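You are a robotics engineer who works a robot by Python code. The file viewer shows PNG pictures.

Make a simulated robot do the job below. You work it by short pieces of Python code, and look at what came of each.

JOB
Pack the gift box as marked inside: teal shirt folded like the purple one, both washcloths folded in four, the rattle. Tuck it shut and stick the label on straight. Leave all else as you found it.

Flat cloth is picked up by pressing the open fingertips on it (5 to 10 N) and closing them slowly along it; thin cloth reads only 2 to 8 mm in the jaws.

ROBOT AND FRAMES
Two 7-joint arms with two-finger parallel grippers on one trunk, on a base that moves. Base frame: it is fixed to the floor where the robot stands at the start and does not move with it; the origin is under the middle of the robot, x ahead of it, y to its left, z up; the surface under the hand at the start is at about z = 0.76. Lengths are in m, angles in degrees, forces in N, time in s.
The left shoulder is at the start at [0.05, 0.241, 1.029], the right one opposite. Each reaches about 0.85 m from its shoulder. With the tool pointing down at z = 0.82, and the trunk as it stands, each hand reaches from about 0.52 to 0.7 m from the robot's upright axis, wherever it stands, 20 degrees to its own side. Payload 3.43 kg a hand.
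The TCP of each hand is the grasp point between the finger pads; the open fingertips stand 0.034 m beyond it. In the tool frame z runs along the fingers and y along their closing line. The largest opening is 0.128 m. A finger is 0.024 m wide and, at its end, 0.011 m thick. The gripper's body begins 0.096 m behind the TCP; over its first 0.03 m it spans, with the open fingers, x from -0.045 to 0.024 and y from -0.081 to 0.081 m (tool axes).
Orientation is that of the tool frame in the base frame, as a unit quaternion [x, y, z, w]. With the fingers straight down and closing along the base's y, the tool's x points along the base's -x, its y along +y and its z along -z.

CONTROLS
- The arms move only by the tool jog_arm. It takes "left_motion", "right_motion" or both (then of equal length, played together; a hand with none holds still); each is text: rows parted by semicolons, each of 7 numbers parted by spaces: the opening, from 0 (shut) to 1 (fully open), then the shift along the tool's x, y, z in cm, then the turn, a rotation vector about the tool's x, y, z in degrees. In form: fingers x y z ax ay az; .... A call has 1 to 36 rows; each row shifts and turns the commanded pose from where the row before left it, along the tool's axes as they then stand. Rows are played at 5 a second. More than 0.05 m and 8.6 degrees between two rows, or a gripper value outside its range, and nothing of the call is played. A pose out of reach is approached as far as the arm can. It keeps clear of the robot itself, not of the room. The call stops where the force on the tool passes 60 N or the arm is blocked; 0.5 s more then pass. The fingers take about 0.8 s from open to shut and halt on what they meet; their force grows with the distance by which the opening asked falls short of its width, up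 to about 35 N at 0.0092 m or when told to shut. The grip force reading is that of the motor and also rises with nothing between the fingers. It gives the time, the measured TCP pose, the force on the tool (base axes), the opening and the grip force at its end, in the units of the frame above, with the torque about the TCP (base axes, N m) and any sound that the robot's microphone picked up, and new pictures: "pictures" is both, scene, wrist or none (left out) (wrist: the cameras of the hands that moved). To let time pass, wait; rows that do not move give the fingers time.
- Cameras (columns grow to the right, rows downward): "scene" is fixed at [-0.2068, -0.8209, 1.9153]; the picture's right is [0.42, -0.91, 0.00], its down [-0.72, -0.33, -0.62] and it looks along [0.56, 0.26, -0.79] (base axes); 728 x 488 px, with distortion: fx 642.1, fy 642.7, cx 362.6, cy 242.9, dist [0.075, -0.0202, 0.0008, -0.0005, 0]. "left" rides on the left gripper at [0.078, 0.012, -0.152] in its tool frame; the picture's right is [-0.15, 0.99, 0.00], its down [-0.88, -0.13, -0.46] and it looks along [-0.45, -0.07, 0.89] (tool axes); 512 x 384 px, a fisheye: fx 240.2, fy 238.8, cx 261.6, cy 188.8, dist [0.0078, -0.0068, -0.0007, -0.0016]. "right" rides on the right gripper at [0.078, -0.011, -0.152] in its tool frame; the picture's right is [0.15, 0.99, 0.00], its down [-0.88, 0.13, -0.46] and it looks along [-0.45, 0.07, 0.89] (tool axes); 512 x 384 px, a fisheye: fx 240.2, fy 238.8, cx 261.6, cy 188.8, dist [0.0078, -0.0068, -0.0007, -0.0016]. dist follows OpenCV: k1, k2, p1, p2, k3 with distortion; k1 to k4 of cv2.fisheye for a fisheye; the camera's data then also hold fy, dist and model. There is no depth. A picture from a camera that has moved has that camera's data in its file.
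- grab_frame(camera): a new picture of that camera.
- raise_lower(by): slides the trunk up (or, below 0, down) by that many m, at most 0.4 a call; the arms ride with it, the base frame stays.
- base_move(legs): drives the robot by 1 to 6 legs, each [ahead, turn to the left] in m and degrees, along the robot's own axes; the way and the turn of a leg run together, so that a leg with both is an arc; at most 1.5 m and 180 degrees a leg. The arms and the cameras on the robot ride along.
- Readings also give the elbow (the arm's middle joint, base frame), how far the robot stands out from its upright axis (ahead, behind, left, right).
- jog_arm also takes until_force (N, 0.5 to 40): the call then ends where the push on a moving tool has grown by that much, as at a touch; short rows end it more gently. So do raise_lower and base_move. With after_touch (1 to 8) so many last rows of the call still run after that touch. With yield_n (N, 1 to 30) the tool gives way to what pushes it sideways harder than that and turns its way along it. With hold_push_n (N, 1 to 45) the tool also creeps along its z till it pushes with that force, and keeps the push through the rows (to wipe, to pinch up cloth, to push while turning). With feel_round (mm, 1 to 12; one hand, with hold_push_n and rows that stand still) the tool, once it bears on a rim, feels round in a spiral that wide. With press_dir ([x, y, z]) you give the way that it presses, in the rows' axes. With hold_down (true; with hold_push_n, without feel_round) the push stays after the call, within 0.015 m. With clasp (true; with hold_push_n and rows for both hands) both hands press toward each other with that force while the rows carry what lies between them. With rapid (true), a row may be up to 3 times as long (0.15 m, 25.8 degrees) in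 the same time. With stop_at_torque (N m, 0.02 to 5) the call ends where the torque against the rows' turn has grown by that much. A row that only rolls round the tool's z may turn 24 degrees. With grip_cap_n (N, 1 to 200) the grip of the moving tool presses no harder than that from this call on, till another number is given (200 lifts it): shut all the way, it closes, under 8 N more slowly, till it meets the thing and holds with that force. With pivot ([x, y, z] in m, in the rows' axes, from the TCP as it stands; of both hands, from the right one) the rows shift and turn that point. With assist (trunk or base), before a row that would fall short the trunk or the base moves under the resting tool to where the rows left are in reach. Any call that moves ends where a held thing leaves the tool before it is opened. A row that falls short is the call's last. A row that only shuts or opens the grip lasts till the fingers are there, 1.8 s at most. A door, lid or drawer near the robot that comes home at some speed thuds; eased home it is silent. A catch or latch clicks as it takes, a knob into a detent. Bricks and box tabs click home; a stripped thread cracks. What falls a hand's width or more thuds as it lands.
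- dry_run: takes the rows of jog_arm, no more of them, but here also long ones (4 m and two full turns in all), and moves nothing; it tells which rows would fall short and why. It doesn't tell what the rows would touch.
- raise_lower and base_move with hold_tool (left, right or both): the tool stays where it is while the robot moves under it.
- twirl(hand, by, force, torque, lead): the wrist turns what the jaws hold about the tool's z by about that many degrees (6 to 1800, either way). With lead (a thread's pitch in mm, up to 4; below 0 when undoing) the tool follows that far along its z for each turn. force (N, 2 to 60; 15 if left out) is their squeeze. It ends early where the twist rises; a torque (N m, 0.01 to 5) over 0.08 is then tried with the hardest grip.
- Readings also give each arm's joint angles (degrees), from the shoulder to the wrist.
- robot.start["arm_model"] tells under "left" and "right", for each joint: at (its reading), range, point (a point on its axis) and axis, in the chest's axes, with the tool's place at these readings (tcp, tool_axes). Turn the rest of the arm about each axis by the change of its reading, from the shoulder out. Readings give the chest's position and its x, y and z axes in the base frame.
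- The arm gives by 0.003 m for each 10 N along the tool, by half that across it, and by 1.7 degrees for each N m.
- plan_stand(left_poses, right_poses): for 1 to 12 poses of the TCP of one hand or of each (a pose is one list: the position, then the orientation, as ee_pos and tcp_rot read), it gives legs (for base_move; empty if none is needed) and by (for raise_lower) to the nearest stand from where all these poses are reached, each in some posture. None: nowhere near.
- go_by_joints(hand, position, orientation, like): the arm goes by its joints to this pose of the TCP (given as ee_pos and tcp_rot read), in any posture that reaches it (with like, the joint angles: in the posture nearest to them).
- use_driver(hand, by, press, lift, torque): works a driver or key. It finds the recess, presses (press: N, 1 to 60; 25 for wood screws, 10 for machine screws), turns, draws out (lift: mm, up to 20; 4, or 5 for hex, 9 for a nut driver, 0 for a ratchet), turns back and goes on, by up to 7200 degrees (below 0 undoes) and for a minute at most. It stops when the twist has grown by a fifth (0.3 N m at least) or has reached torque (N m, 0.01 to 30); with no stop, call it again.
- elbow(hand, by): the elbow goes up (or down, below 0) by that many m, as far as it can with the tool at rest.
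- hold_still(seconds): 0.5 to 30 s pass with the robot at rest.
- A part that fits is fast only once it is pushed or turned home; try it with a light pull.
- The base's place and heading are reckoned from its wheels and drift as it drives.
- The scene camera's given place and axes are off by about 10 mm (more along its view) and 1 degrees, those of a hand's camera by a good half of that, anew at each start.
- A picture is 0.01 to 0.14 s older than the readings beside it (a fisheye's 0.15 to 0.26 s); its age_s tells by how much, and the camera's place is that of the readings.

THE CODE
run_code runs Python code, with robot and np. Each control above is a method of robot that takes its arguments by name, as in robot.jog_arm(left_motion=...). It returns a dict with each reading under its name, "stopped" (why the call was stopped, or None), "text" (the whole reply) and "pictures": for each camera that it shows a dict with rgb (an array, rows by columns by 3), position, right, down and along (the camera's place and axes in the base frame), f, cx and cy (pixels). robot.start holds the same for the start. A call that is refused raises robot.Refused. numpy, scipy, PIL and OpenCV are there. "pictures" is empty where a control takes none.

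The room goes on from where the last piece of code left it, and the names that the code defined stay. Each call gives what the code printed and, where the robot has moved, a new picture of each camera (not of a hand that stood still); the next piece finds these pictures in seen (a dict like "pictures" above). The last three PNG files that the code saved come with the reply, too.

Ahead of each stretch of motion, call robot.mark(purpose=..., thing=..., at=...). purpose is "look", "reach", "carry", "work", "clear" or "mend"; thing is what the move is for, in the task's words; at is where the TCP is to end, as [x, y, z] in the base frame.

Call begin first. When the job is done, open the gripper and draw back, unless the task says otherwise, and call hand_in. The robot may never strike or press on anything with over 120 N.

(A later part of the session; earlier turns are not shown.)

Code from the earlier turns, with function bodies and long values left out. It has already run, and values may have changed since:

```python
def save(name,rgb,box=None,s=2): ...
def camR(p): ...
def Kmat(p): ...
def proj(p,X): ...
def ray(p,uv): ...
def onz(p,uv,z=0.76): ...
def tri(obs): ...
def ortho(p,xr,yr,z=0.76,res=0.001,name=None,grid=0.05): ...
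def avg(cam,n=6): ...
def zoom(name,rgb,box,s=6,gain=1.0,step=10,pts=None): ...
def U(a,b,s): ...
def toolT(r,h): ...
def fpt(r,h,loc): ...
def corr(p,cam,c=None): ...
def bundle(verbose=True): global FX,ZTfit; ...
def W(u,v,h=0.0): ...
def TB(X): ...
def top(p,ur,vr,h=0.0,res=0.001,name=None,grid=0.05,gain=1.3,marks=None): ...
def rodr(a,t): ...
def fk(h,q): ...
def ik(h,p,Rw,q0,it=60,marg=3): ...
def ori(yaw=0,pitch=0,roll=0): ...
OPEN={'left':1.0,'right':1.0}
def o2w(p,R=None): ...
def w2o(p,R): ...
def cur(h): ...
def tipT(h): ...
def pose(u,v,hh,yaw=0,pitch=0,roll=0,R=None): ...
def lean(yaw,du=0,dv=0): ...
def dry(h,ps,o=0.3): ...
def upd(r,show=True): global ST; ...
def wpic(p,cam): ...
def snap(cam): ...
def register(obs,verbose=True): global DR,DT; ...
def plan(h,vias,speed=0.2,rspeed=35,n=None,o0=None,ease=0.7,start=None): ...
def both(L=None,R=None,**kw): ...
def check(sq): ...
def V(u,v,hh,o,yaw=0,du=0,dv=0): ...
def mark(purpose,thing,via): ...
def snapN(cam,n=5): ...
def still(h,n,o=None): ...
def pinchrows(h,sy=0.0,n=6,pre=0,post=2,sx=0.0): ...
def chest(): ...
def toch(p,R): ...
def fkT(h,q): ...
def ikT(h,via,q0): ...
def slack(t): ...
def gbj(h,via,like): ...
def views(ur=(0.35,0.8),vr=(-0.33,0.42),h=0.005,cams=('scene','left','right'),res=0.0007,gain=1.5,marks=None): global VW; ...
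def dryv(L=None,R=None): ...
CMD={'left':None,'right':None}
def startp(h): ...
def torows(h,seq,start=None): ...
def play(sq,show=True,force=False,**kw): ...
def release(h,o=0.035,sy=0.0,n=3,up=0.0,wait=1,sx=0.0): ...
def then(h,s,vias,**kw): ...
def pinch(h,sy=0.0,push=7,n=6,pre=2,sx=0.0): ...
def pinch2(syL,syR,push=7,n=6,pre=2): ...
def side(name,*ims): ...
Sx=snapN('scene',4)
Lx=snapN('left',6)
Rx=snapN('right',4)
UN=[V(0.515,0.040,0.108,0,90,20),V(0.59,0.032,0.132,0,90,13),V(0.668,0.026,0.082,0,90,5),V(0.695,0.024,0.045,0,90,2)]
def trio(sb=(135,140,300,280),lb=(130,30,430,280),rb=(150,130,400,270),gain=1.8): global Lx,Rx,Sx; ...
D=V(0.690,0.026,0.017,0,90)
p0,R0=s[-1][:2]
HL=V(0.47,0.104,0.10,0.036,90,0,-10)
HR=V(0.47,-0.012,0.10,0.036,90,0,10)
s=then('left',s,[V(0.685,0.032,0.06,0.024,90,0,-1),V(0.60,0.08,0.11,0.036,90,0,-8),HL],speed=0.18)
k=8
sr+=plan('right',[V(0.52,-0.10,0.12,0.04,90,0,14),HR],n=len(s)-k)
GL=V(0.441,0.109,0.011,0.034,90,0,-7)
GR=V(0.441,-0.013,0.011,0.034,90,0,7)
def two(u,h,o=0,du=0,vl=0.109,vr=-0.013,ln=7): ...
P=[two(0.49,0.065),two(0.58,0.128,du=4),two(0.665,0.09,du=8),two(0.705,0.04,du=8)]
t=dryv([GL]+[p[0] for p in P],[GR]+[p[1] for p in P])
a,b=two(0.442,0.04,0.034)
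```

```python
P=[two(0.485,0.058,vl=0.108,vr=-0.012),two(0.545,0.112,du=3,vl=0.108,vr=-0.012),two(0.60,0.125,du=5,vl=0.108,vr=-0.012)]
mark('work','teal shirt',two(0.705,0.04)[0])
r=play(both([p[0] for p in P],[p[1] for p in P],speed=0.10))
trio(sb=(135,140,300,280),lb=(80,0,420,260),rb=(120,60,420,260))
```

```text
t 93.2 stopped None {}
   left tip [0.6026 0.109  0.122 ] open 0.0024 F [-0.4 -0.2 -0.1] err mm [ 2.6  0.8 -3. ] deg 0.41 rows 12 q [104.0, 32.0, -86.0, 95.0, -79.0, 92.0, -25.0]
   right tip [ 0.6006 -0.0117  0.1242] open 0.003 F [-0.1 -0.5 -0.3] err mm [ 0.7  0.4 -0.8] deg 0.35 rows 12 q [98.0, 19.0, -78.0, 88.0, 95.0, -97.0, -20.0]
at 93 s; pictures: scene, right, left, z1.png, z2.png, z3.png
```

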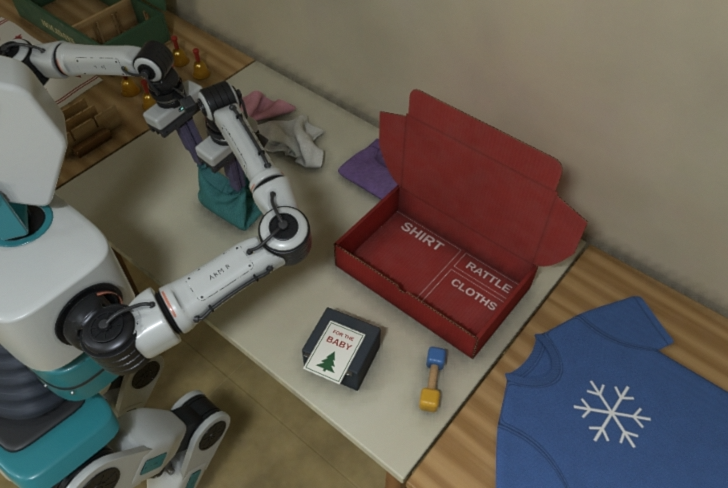

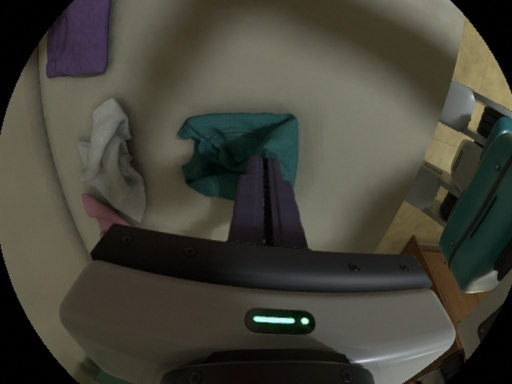

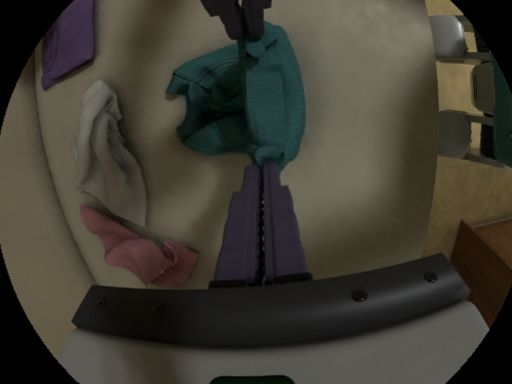

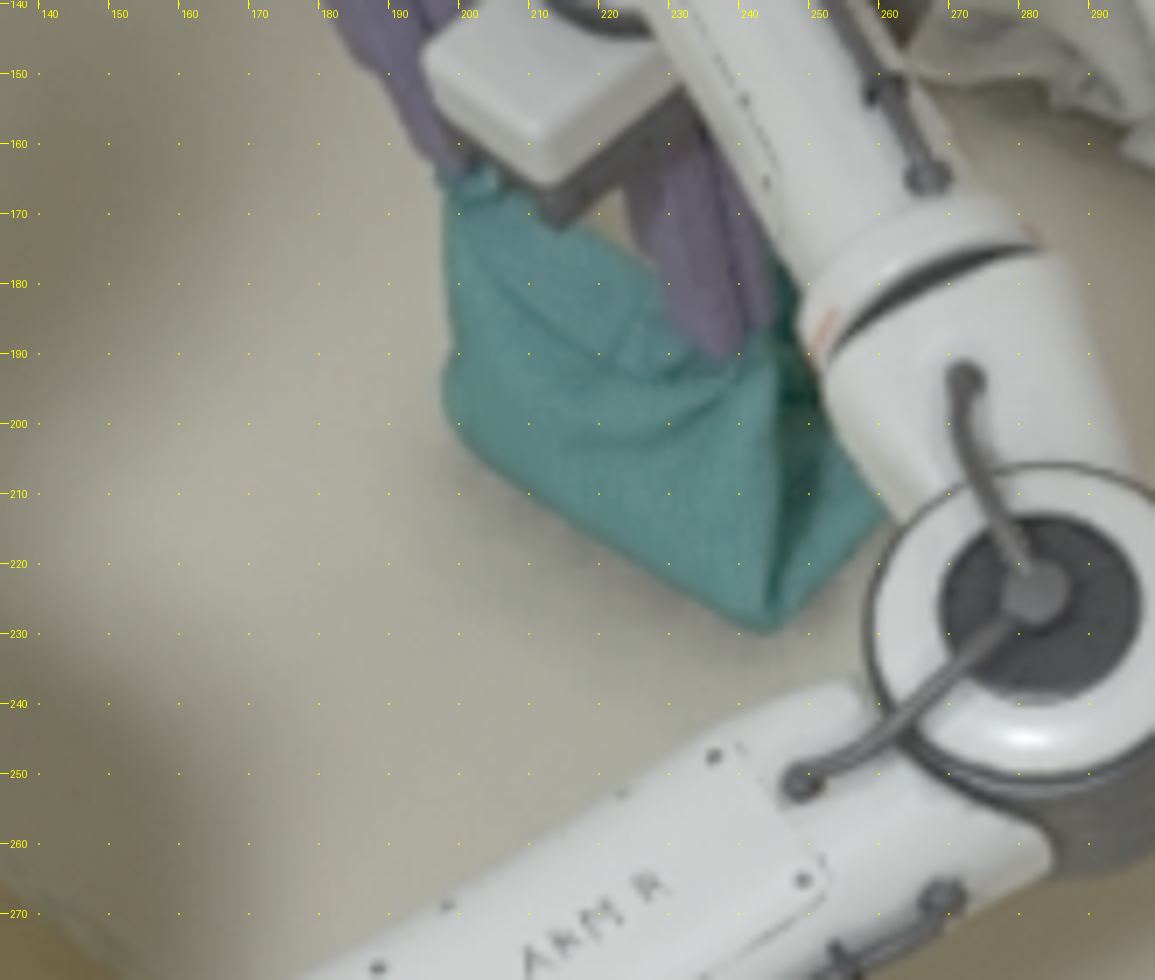

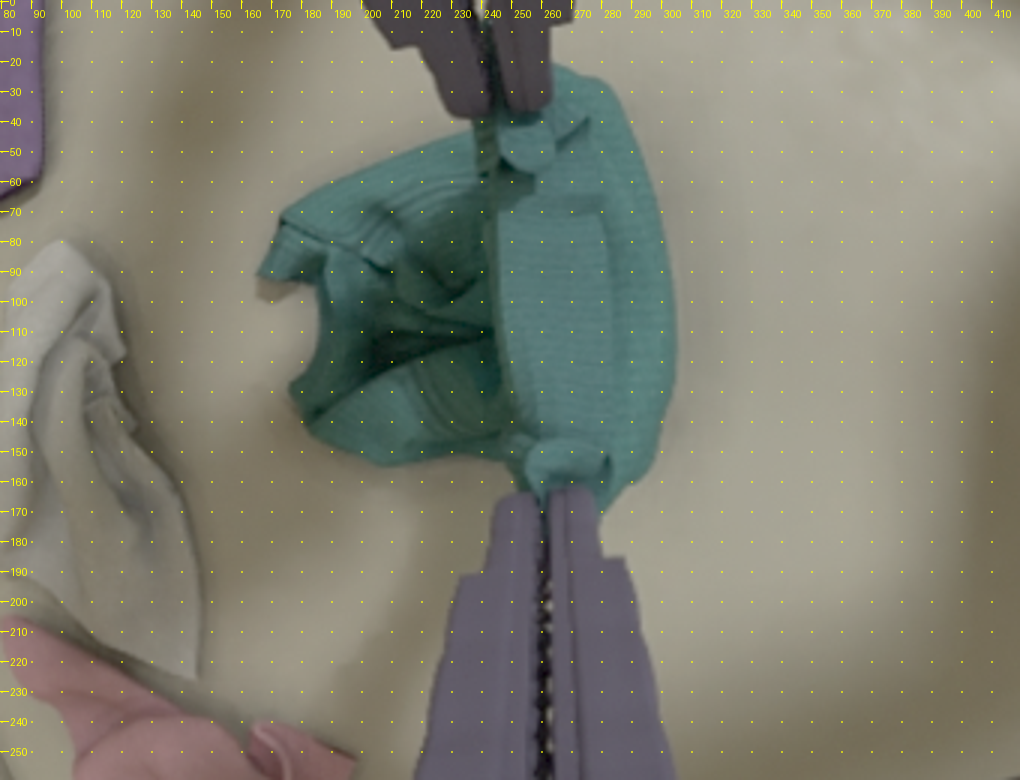

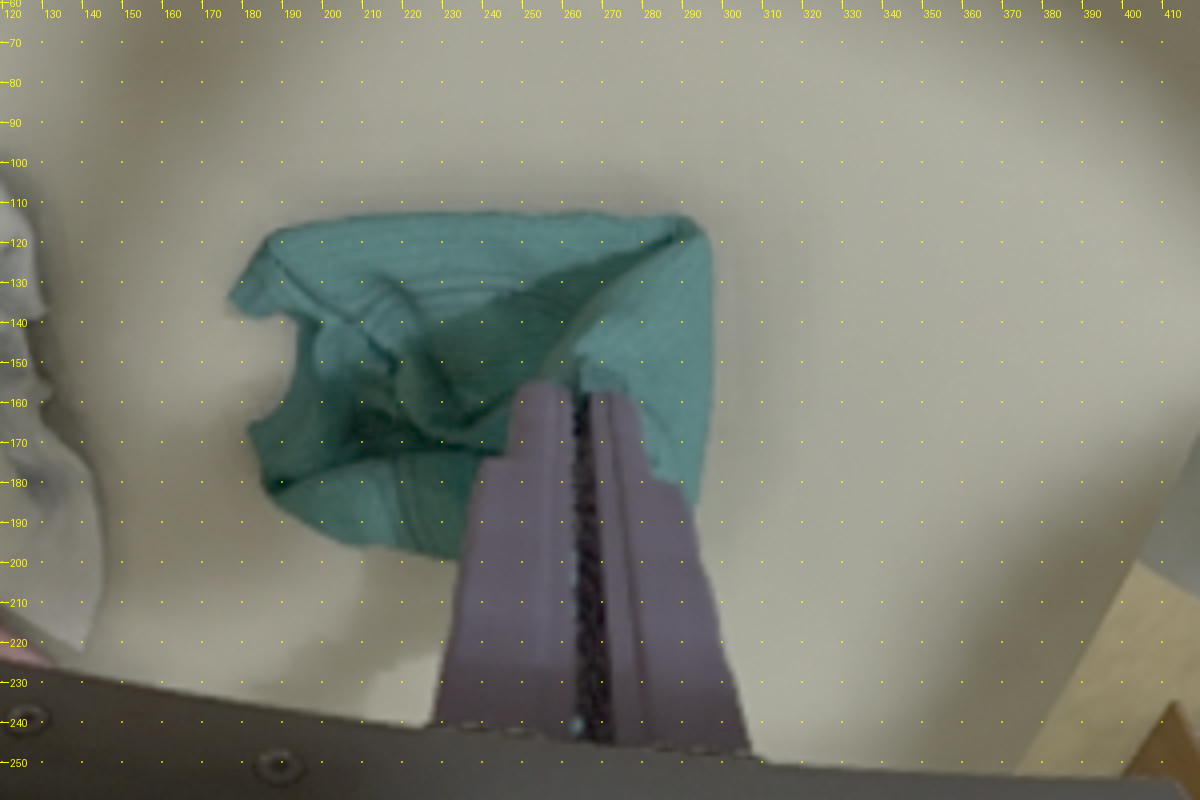

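```python
P=[two(0.665,0.094,du=8,vl=0.111,vr=-0.016),two(0.714,0.038,du=8,vl=0.112,vr=-0.018)]
r=play(both([p[0] for p in P],[p[1] for p in P],speed=0.10))
views(ur=(0.5,0.8),vr=(-0.10,0.2),res=0.0003,cams=('scene','left','right'),h=0.02)
```

```text
t 95.6 stopped None {}
   left tip [0.7154 0.1146 0.0352] open 0.0024 F [-0.1  0.1  0.8] err mm [ 1.3  2.5 -2.8] deg 0.35 rows 9 q [94.0, 23.0, -91.0, 70.0, -88.0, 82.0, -42.0]
   right tip [ 0.7134 -0.0203  0.0362] open 0.003 F [-0.8 -0.6  0.6] err mm [-0.6 -2.1 -1.8] deg 0.39 rows 9 q [90.0, 12.0, -82.0, 64.0, 84.0, -87.0, -38.0]
at 96 s; pictures: scene, right, left, o1.png, o2.png, o3.png
```

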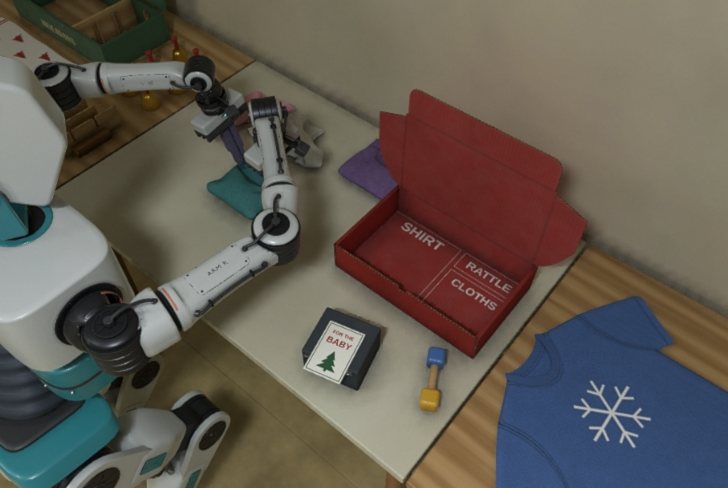

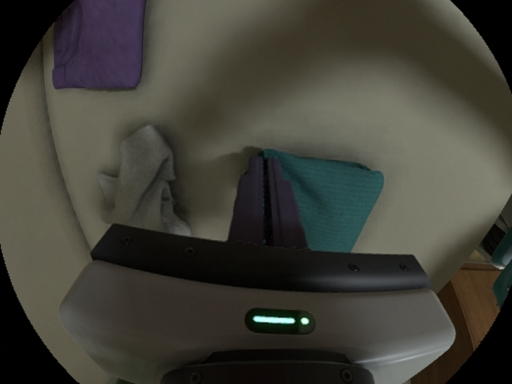

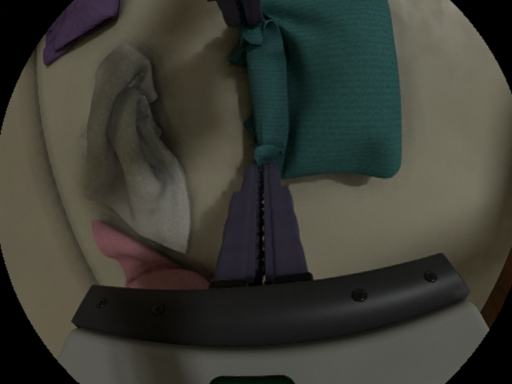

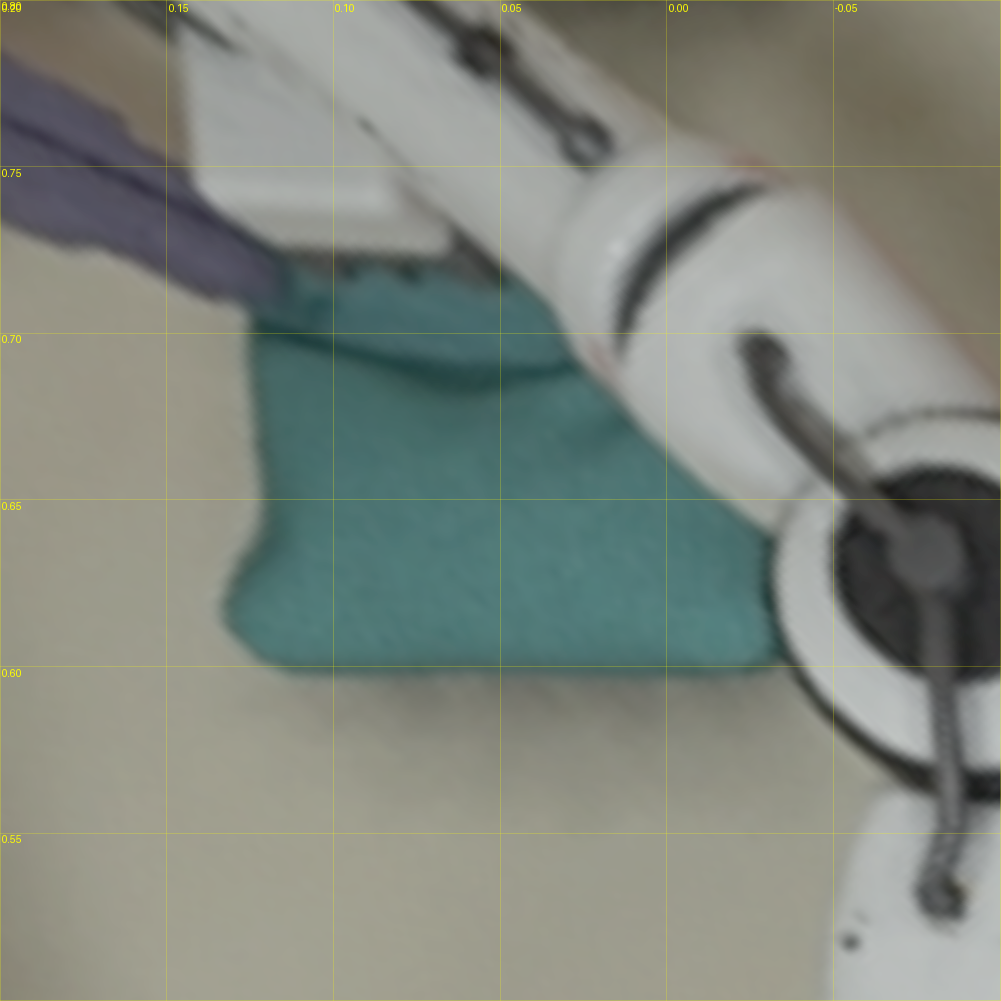

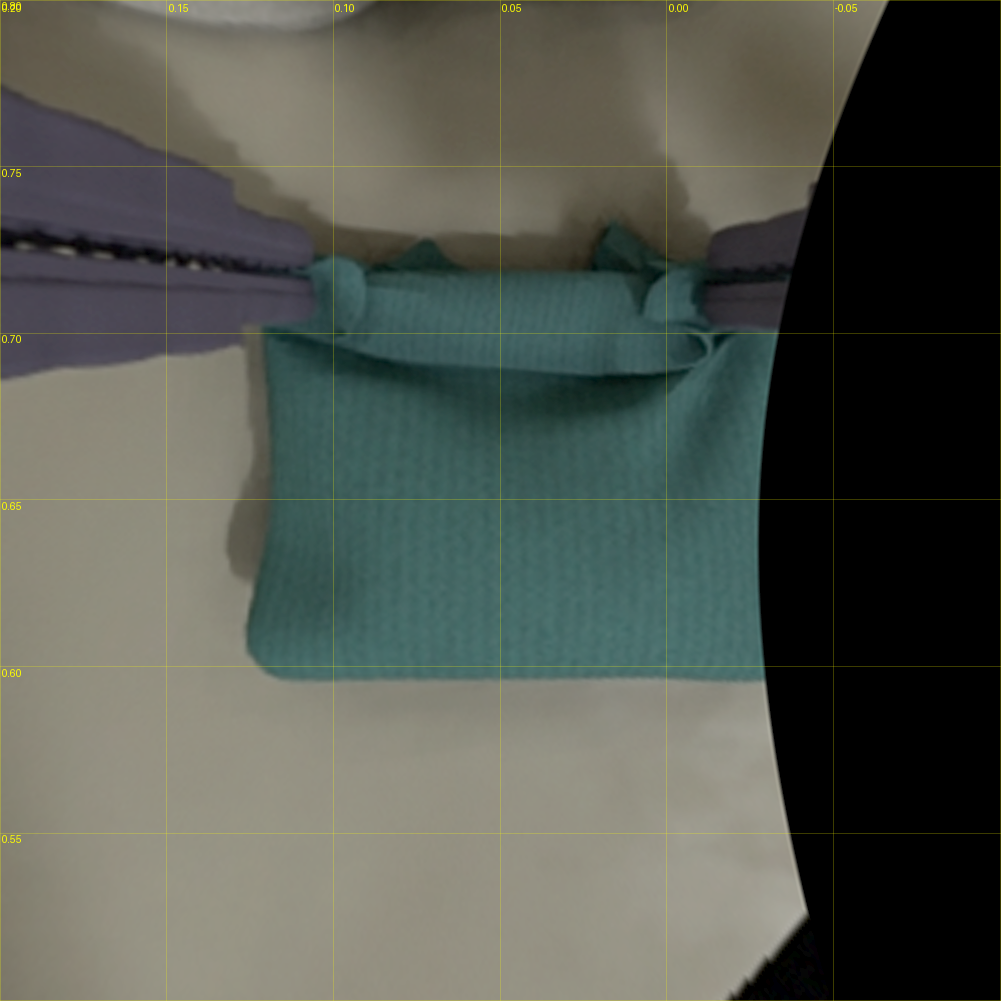

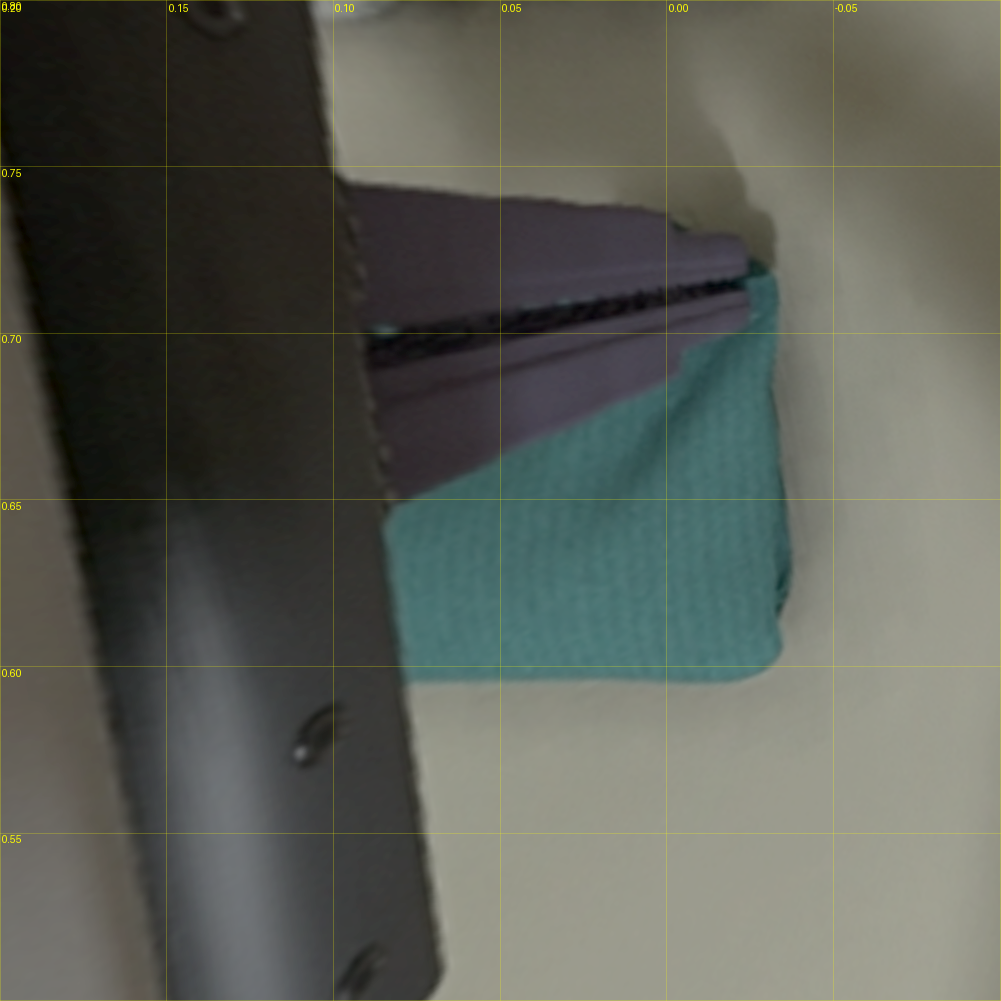

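```python
a,b=two(0.712,0.024,du=8,vl=0.111,vr=-0.017)
a2,b2=two(0.730,0.024,0.02,du=8,vl=0.111,vr=-0.017)
sq={}
PL=V(0.72,0.27,0.15,0.04,45,20,0); PR=V(0.612,0.046,0.10,0.056,90,18,0)
for h,x,y,rest in(('left',a,a2,[V(0.735,0.125,0.07,0.024,88,10,-7),PL]),('right',b,b2,[V(0.725,-0.018,0.075,0.024,90,10,7),V(0.66,0.01,0.105,0.045,90,14,4),PR])):
    s=plan(h,[x],n=2); s=then(h,s,[y],n=4); s=then(h,s,rest,n=11); sq[h]=s
mark('clear','teal shirt',PR); r=play(sq)
views(ur=(0.5,0.8),vr=(-0.10,0.2),res=0.0003,cams=('scene','left','right'),h=0.02)
```

```text
t 100.0 stopped None {}
   left tip [0.7207 0.273  0.1488] open 0.0393 F [ 0.5  0.5 -0.2] err mm [ 0.8  2.8 -1.1] deg 0.4 rows 17 q [107.0, 43.0, -90.0, 84.0, -92.0, 88.0, -94.0]
   right tip [0.6127 0.0451 0.098 ] open 0.0557 F [-0.7 -0.1  0.4] err mm [ 0.8 -0.8 -1.9] deg 0.24 rows 17 q [99.0, 8.0, -84.0, 90.0, 81.0, -95.0, -9.0]
at 100 s; pictures: scene, right, left, o1.png, o2.png, o3.png
```

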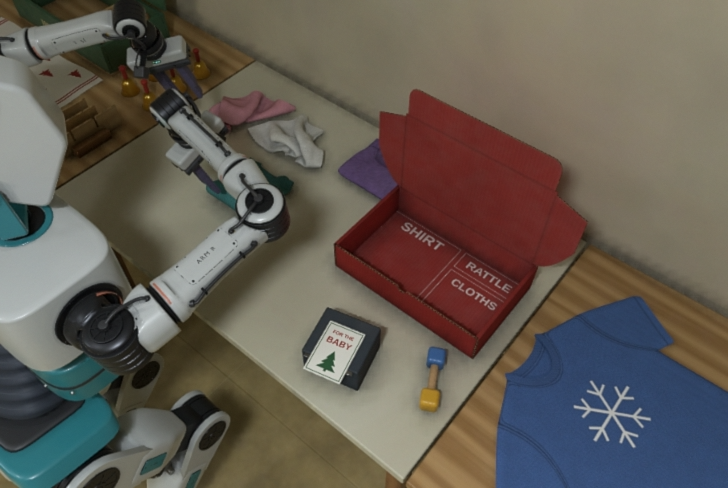

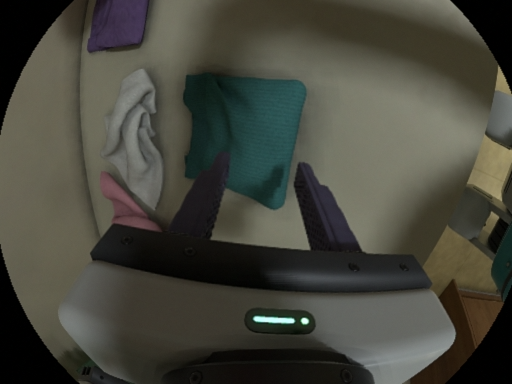

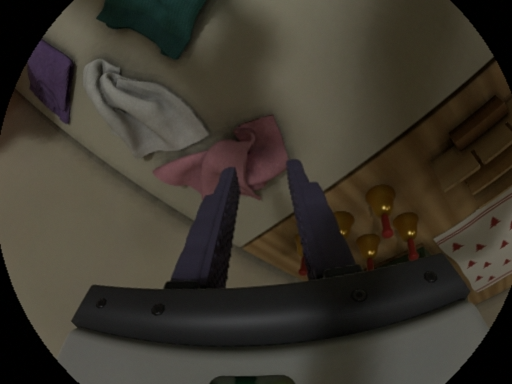

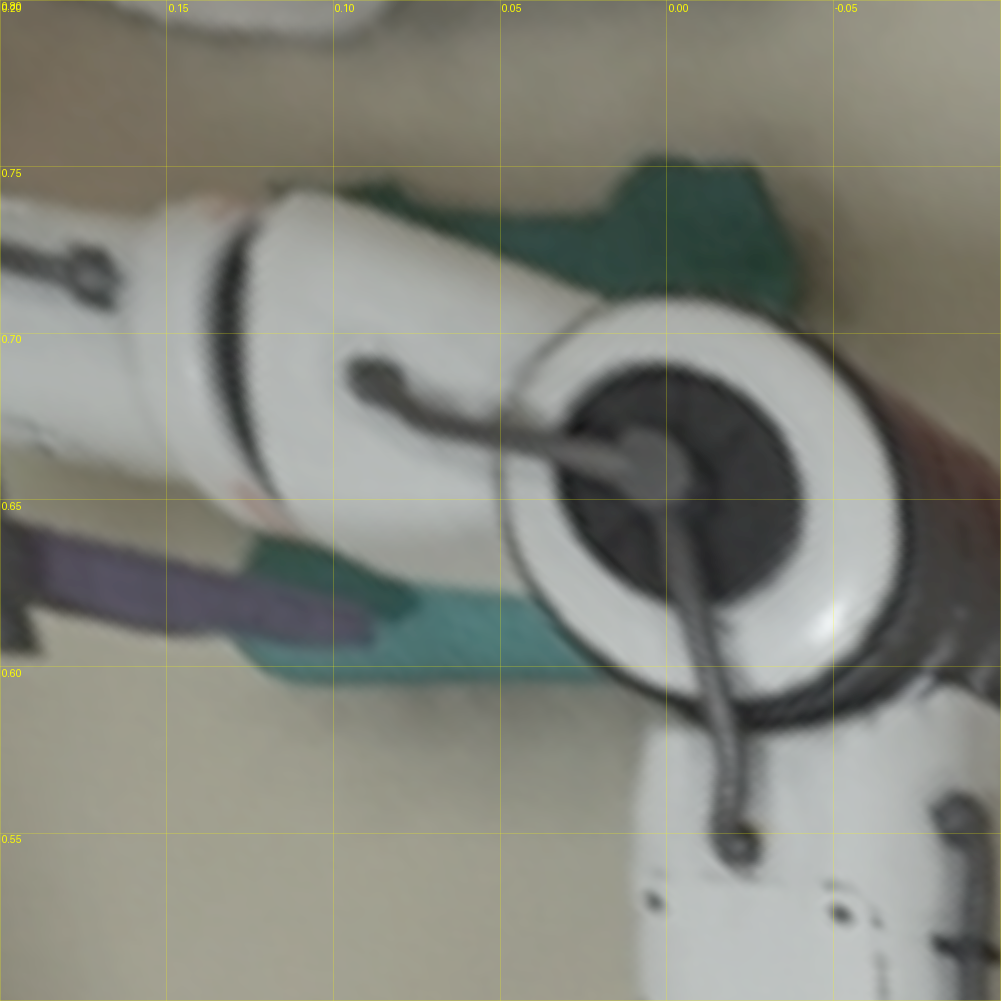

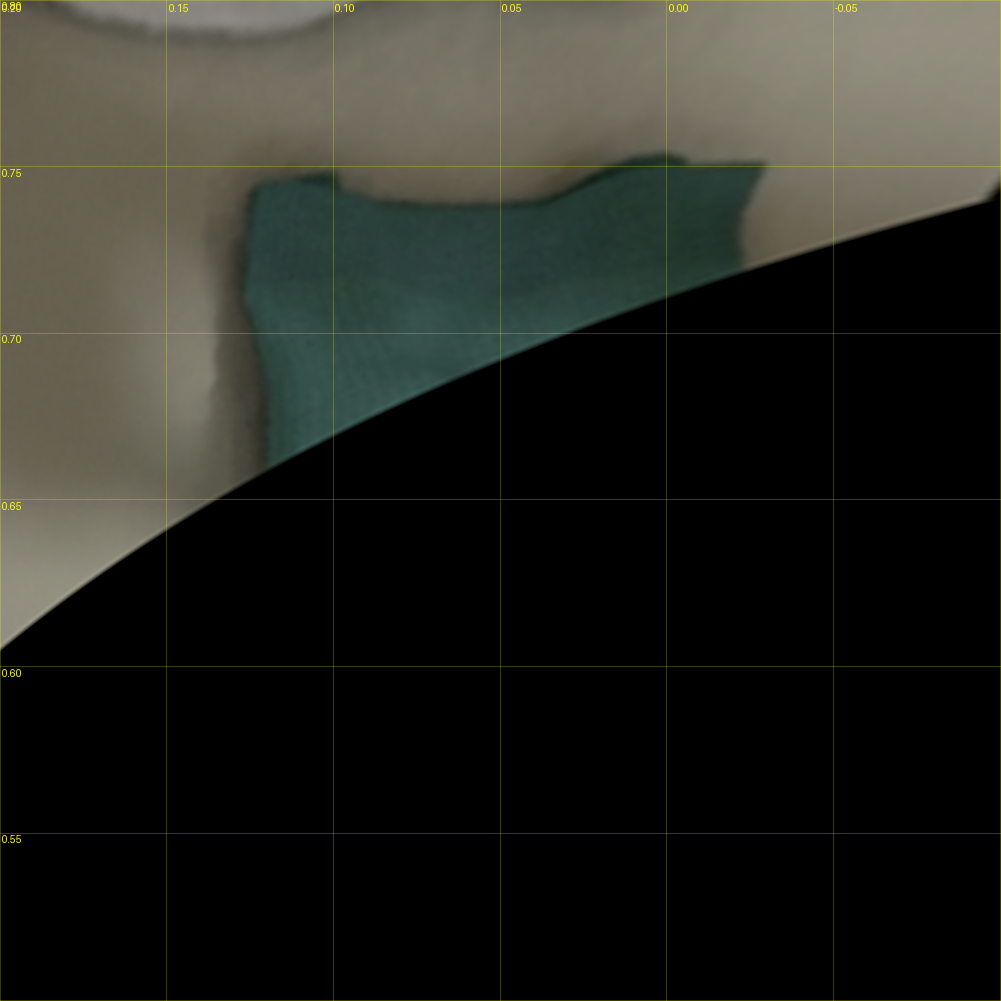

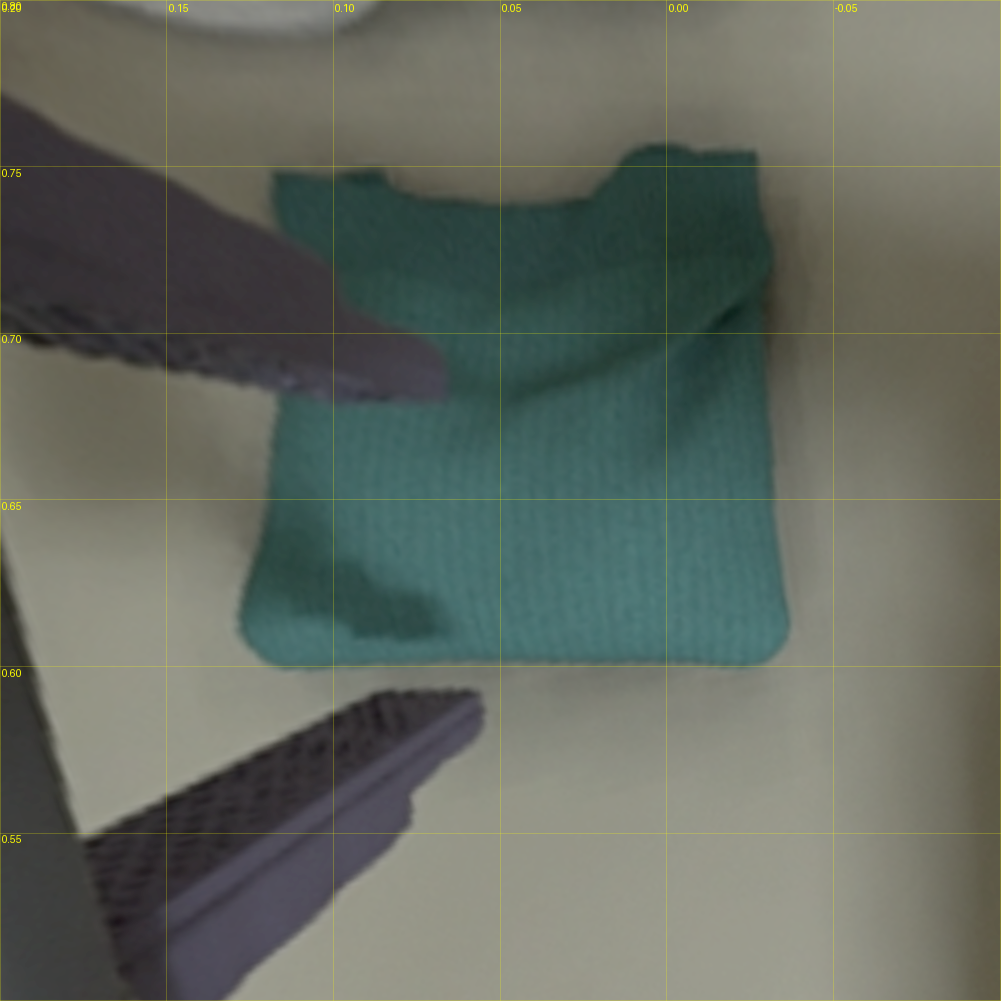

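```python
G=V(0.614,0.047,0.018,0.056,90,18,0)
CAR=[V(0.66,0.047,0.075,0,90,14),V(0.71,0.04,0.15,0,85,12,6),V(0.70,-0.03,0.24,0,50,15,5),V(0.74,-0.25,0.26,0,-40,22,0),V(0.80,-0.36,0.21,0,-90,28,0),V(0.80,-0.36,0.13,0,-90,28,0),V(0.72,-0.36,0.03,0,-90,25,0)]
print(dryv(None,[G]+CAR))
mark('reach','teal shirt',G); r=play(both(None,[G],speed=0.1))
o=OPEN['right']; n=7
rows=[f'{o:.4f} 0 0 0 0 0 0']*2+[f'{o*(1-i/n):.4f} 0 {-1.75/n:.3f} {1.0/n:.3f} 0 0 0' for i in range(1,n+1)]+['0 0 0 0 0 0 0']*2
r=upd(robot.jog_arm(right_motion='; '.join(rows),hold_push_n=6)); OPEN['right']=0; p,R=cur('right'); CMD['right']=(p+R[:,2]*0.002,R)
trio(sb=(170,140,320,260),lb=None,rb=(100,40,420,260))
```

```text
every row is in reach
t 101.7 stopped None {}
   right tip [0.6139 0.0463 0.0182] open 0.0557 F [0.6 0.5 0.6] err mm [-0.2 -0.7  0.2] deg 0.3 rows 6 q [92.0, 8.0, -91.0, 92.0, 74.0, -88.0, -6.0]
t 104.2 stopped None
  left tip [0.7203 0.273  0.1492] open 0.0393 grip 0.1 F [-0.8, -0.1, -0.1] q [106.6, 43.3, -90.4, 84.3, -92.3, 87.5, -93.6]
  right tip [0.633  0.0451 0.0188] open 0.0137 grip 34.5 F [-2.6, 0.0, 6.3] q [91.5, 7.4, -90.4, 87.7, 73.7, -86.8, -9.6]
  {'left_mean force': [0.25, 0.01, -0.25], 'right_mean force': [-1.84, 0.32, 7.3], "right joints allow a turn about the tool's z of": [200.0, -160.0]}
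at 104 s; pictures: scene, right, z1.png, z3.png
```

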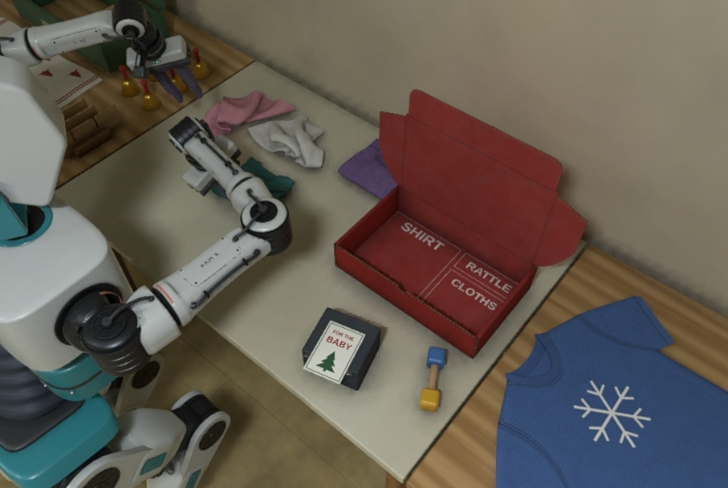

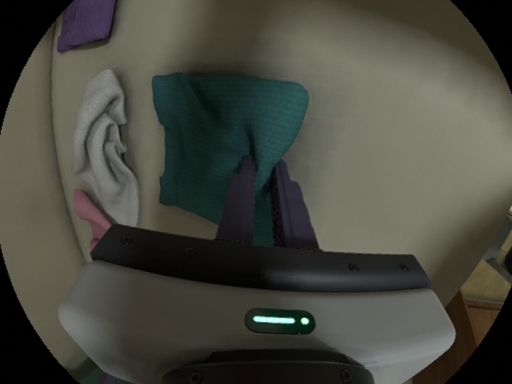

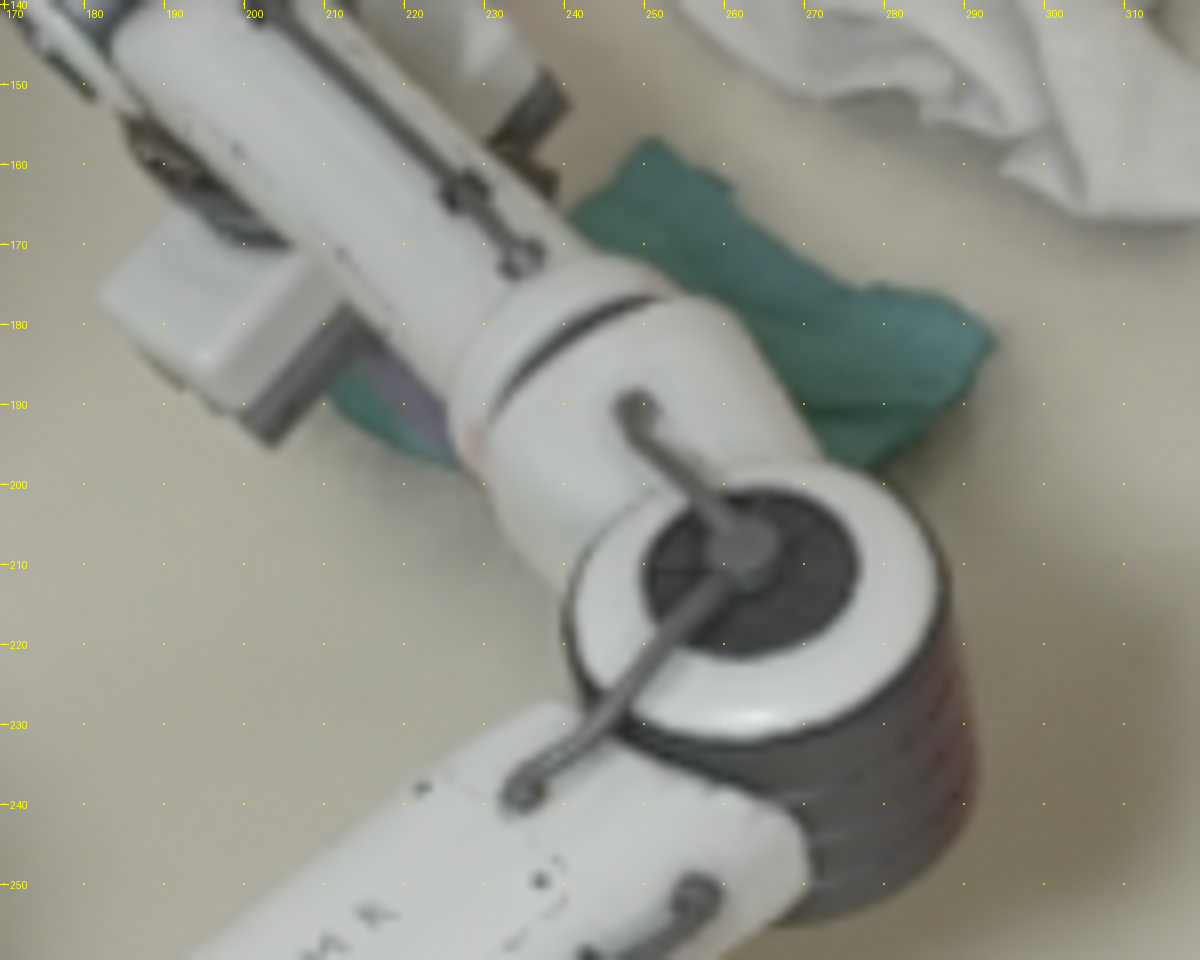

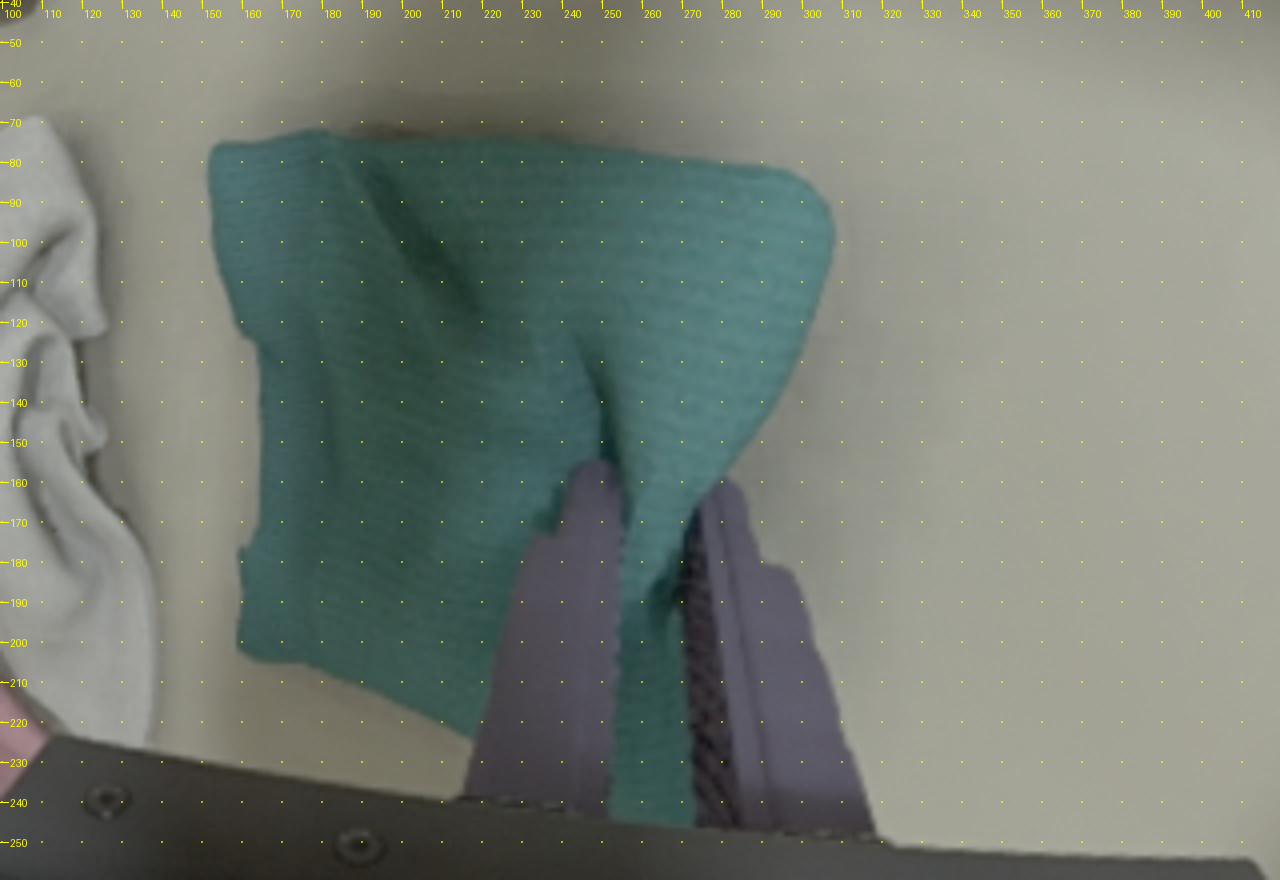

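```python
C1=[V(0.655,0.046,0.075,0,90,15),V(0.695,0.040,0.15,0,86,13,3),V(0.70,0.0,0.215,0,62,12,4)]
mark('carry','teal shirt',V(0.72,-0.36,0.03,0,-90,25,0)); r=play(both(None,C1,speed=0.12))
trio(sb=(170,90,340,250),lb=(0,0,300,150),rb=(130,60,400,260))
```

```text
t 107.1 stopped None {}
   right tip [ 6.988e-01 -1.000e-04  2.137e-01] open 0.0137 F [ 0.1 -0.2 -0.1] err mm [-1.3  0.1 -1.3] deg 0.49 rows 12 q [107.0, 4.0, -76.0, 56.0, 89.0, -101.0, -10.0]
at 109 s; pictures: scene, right, z1.png, z2.png, z3.png
```

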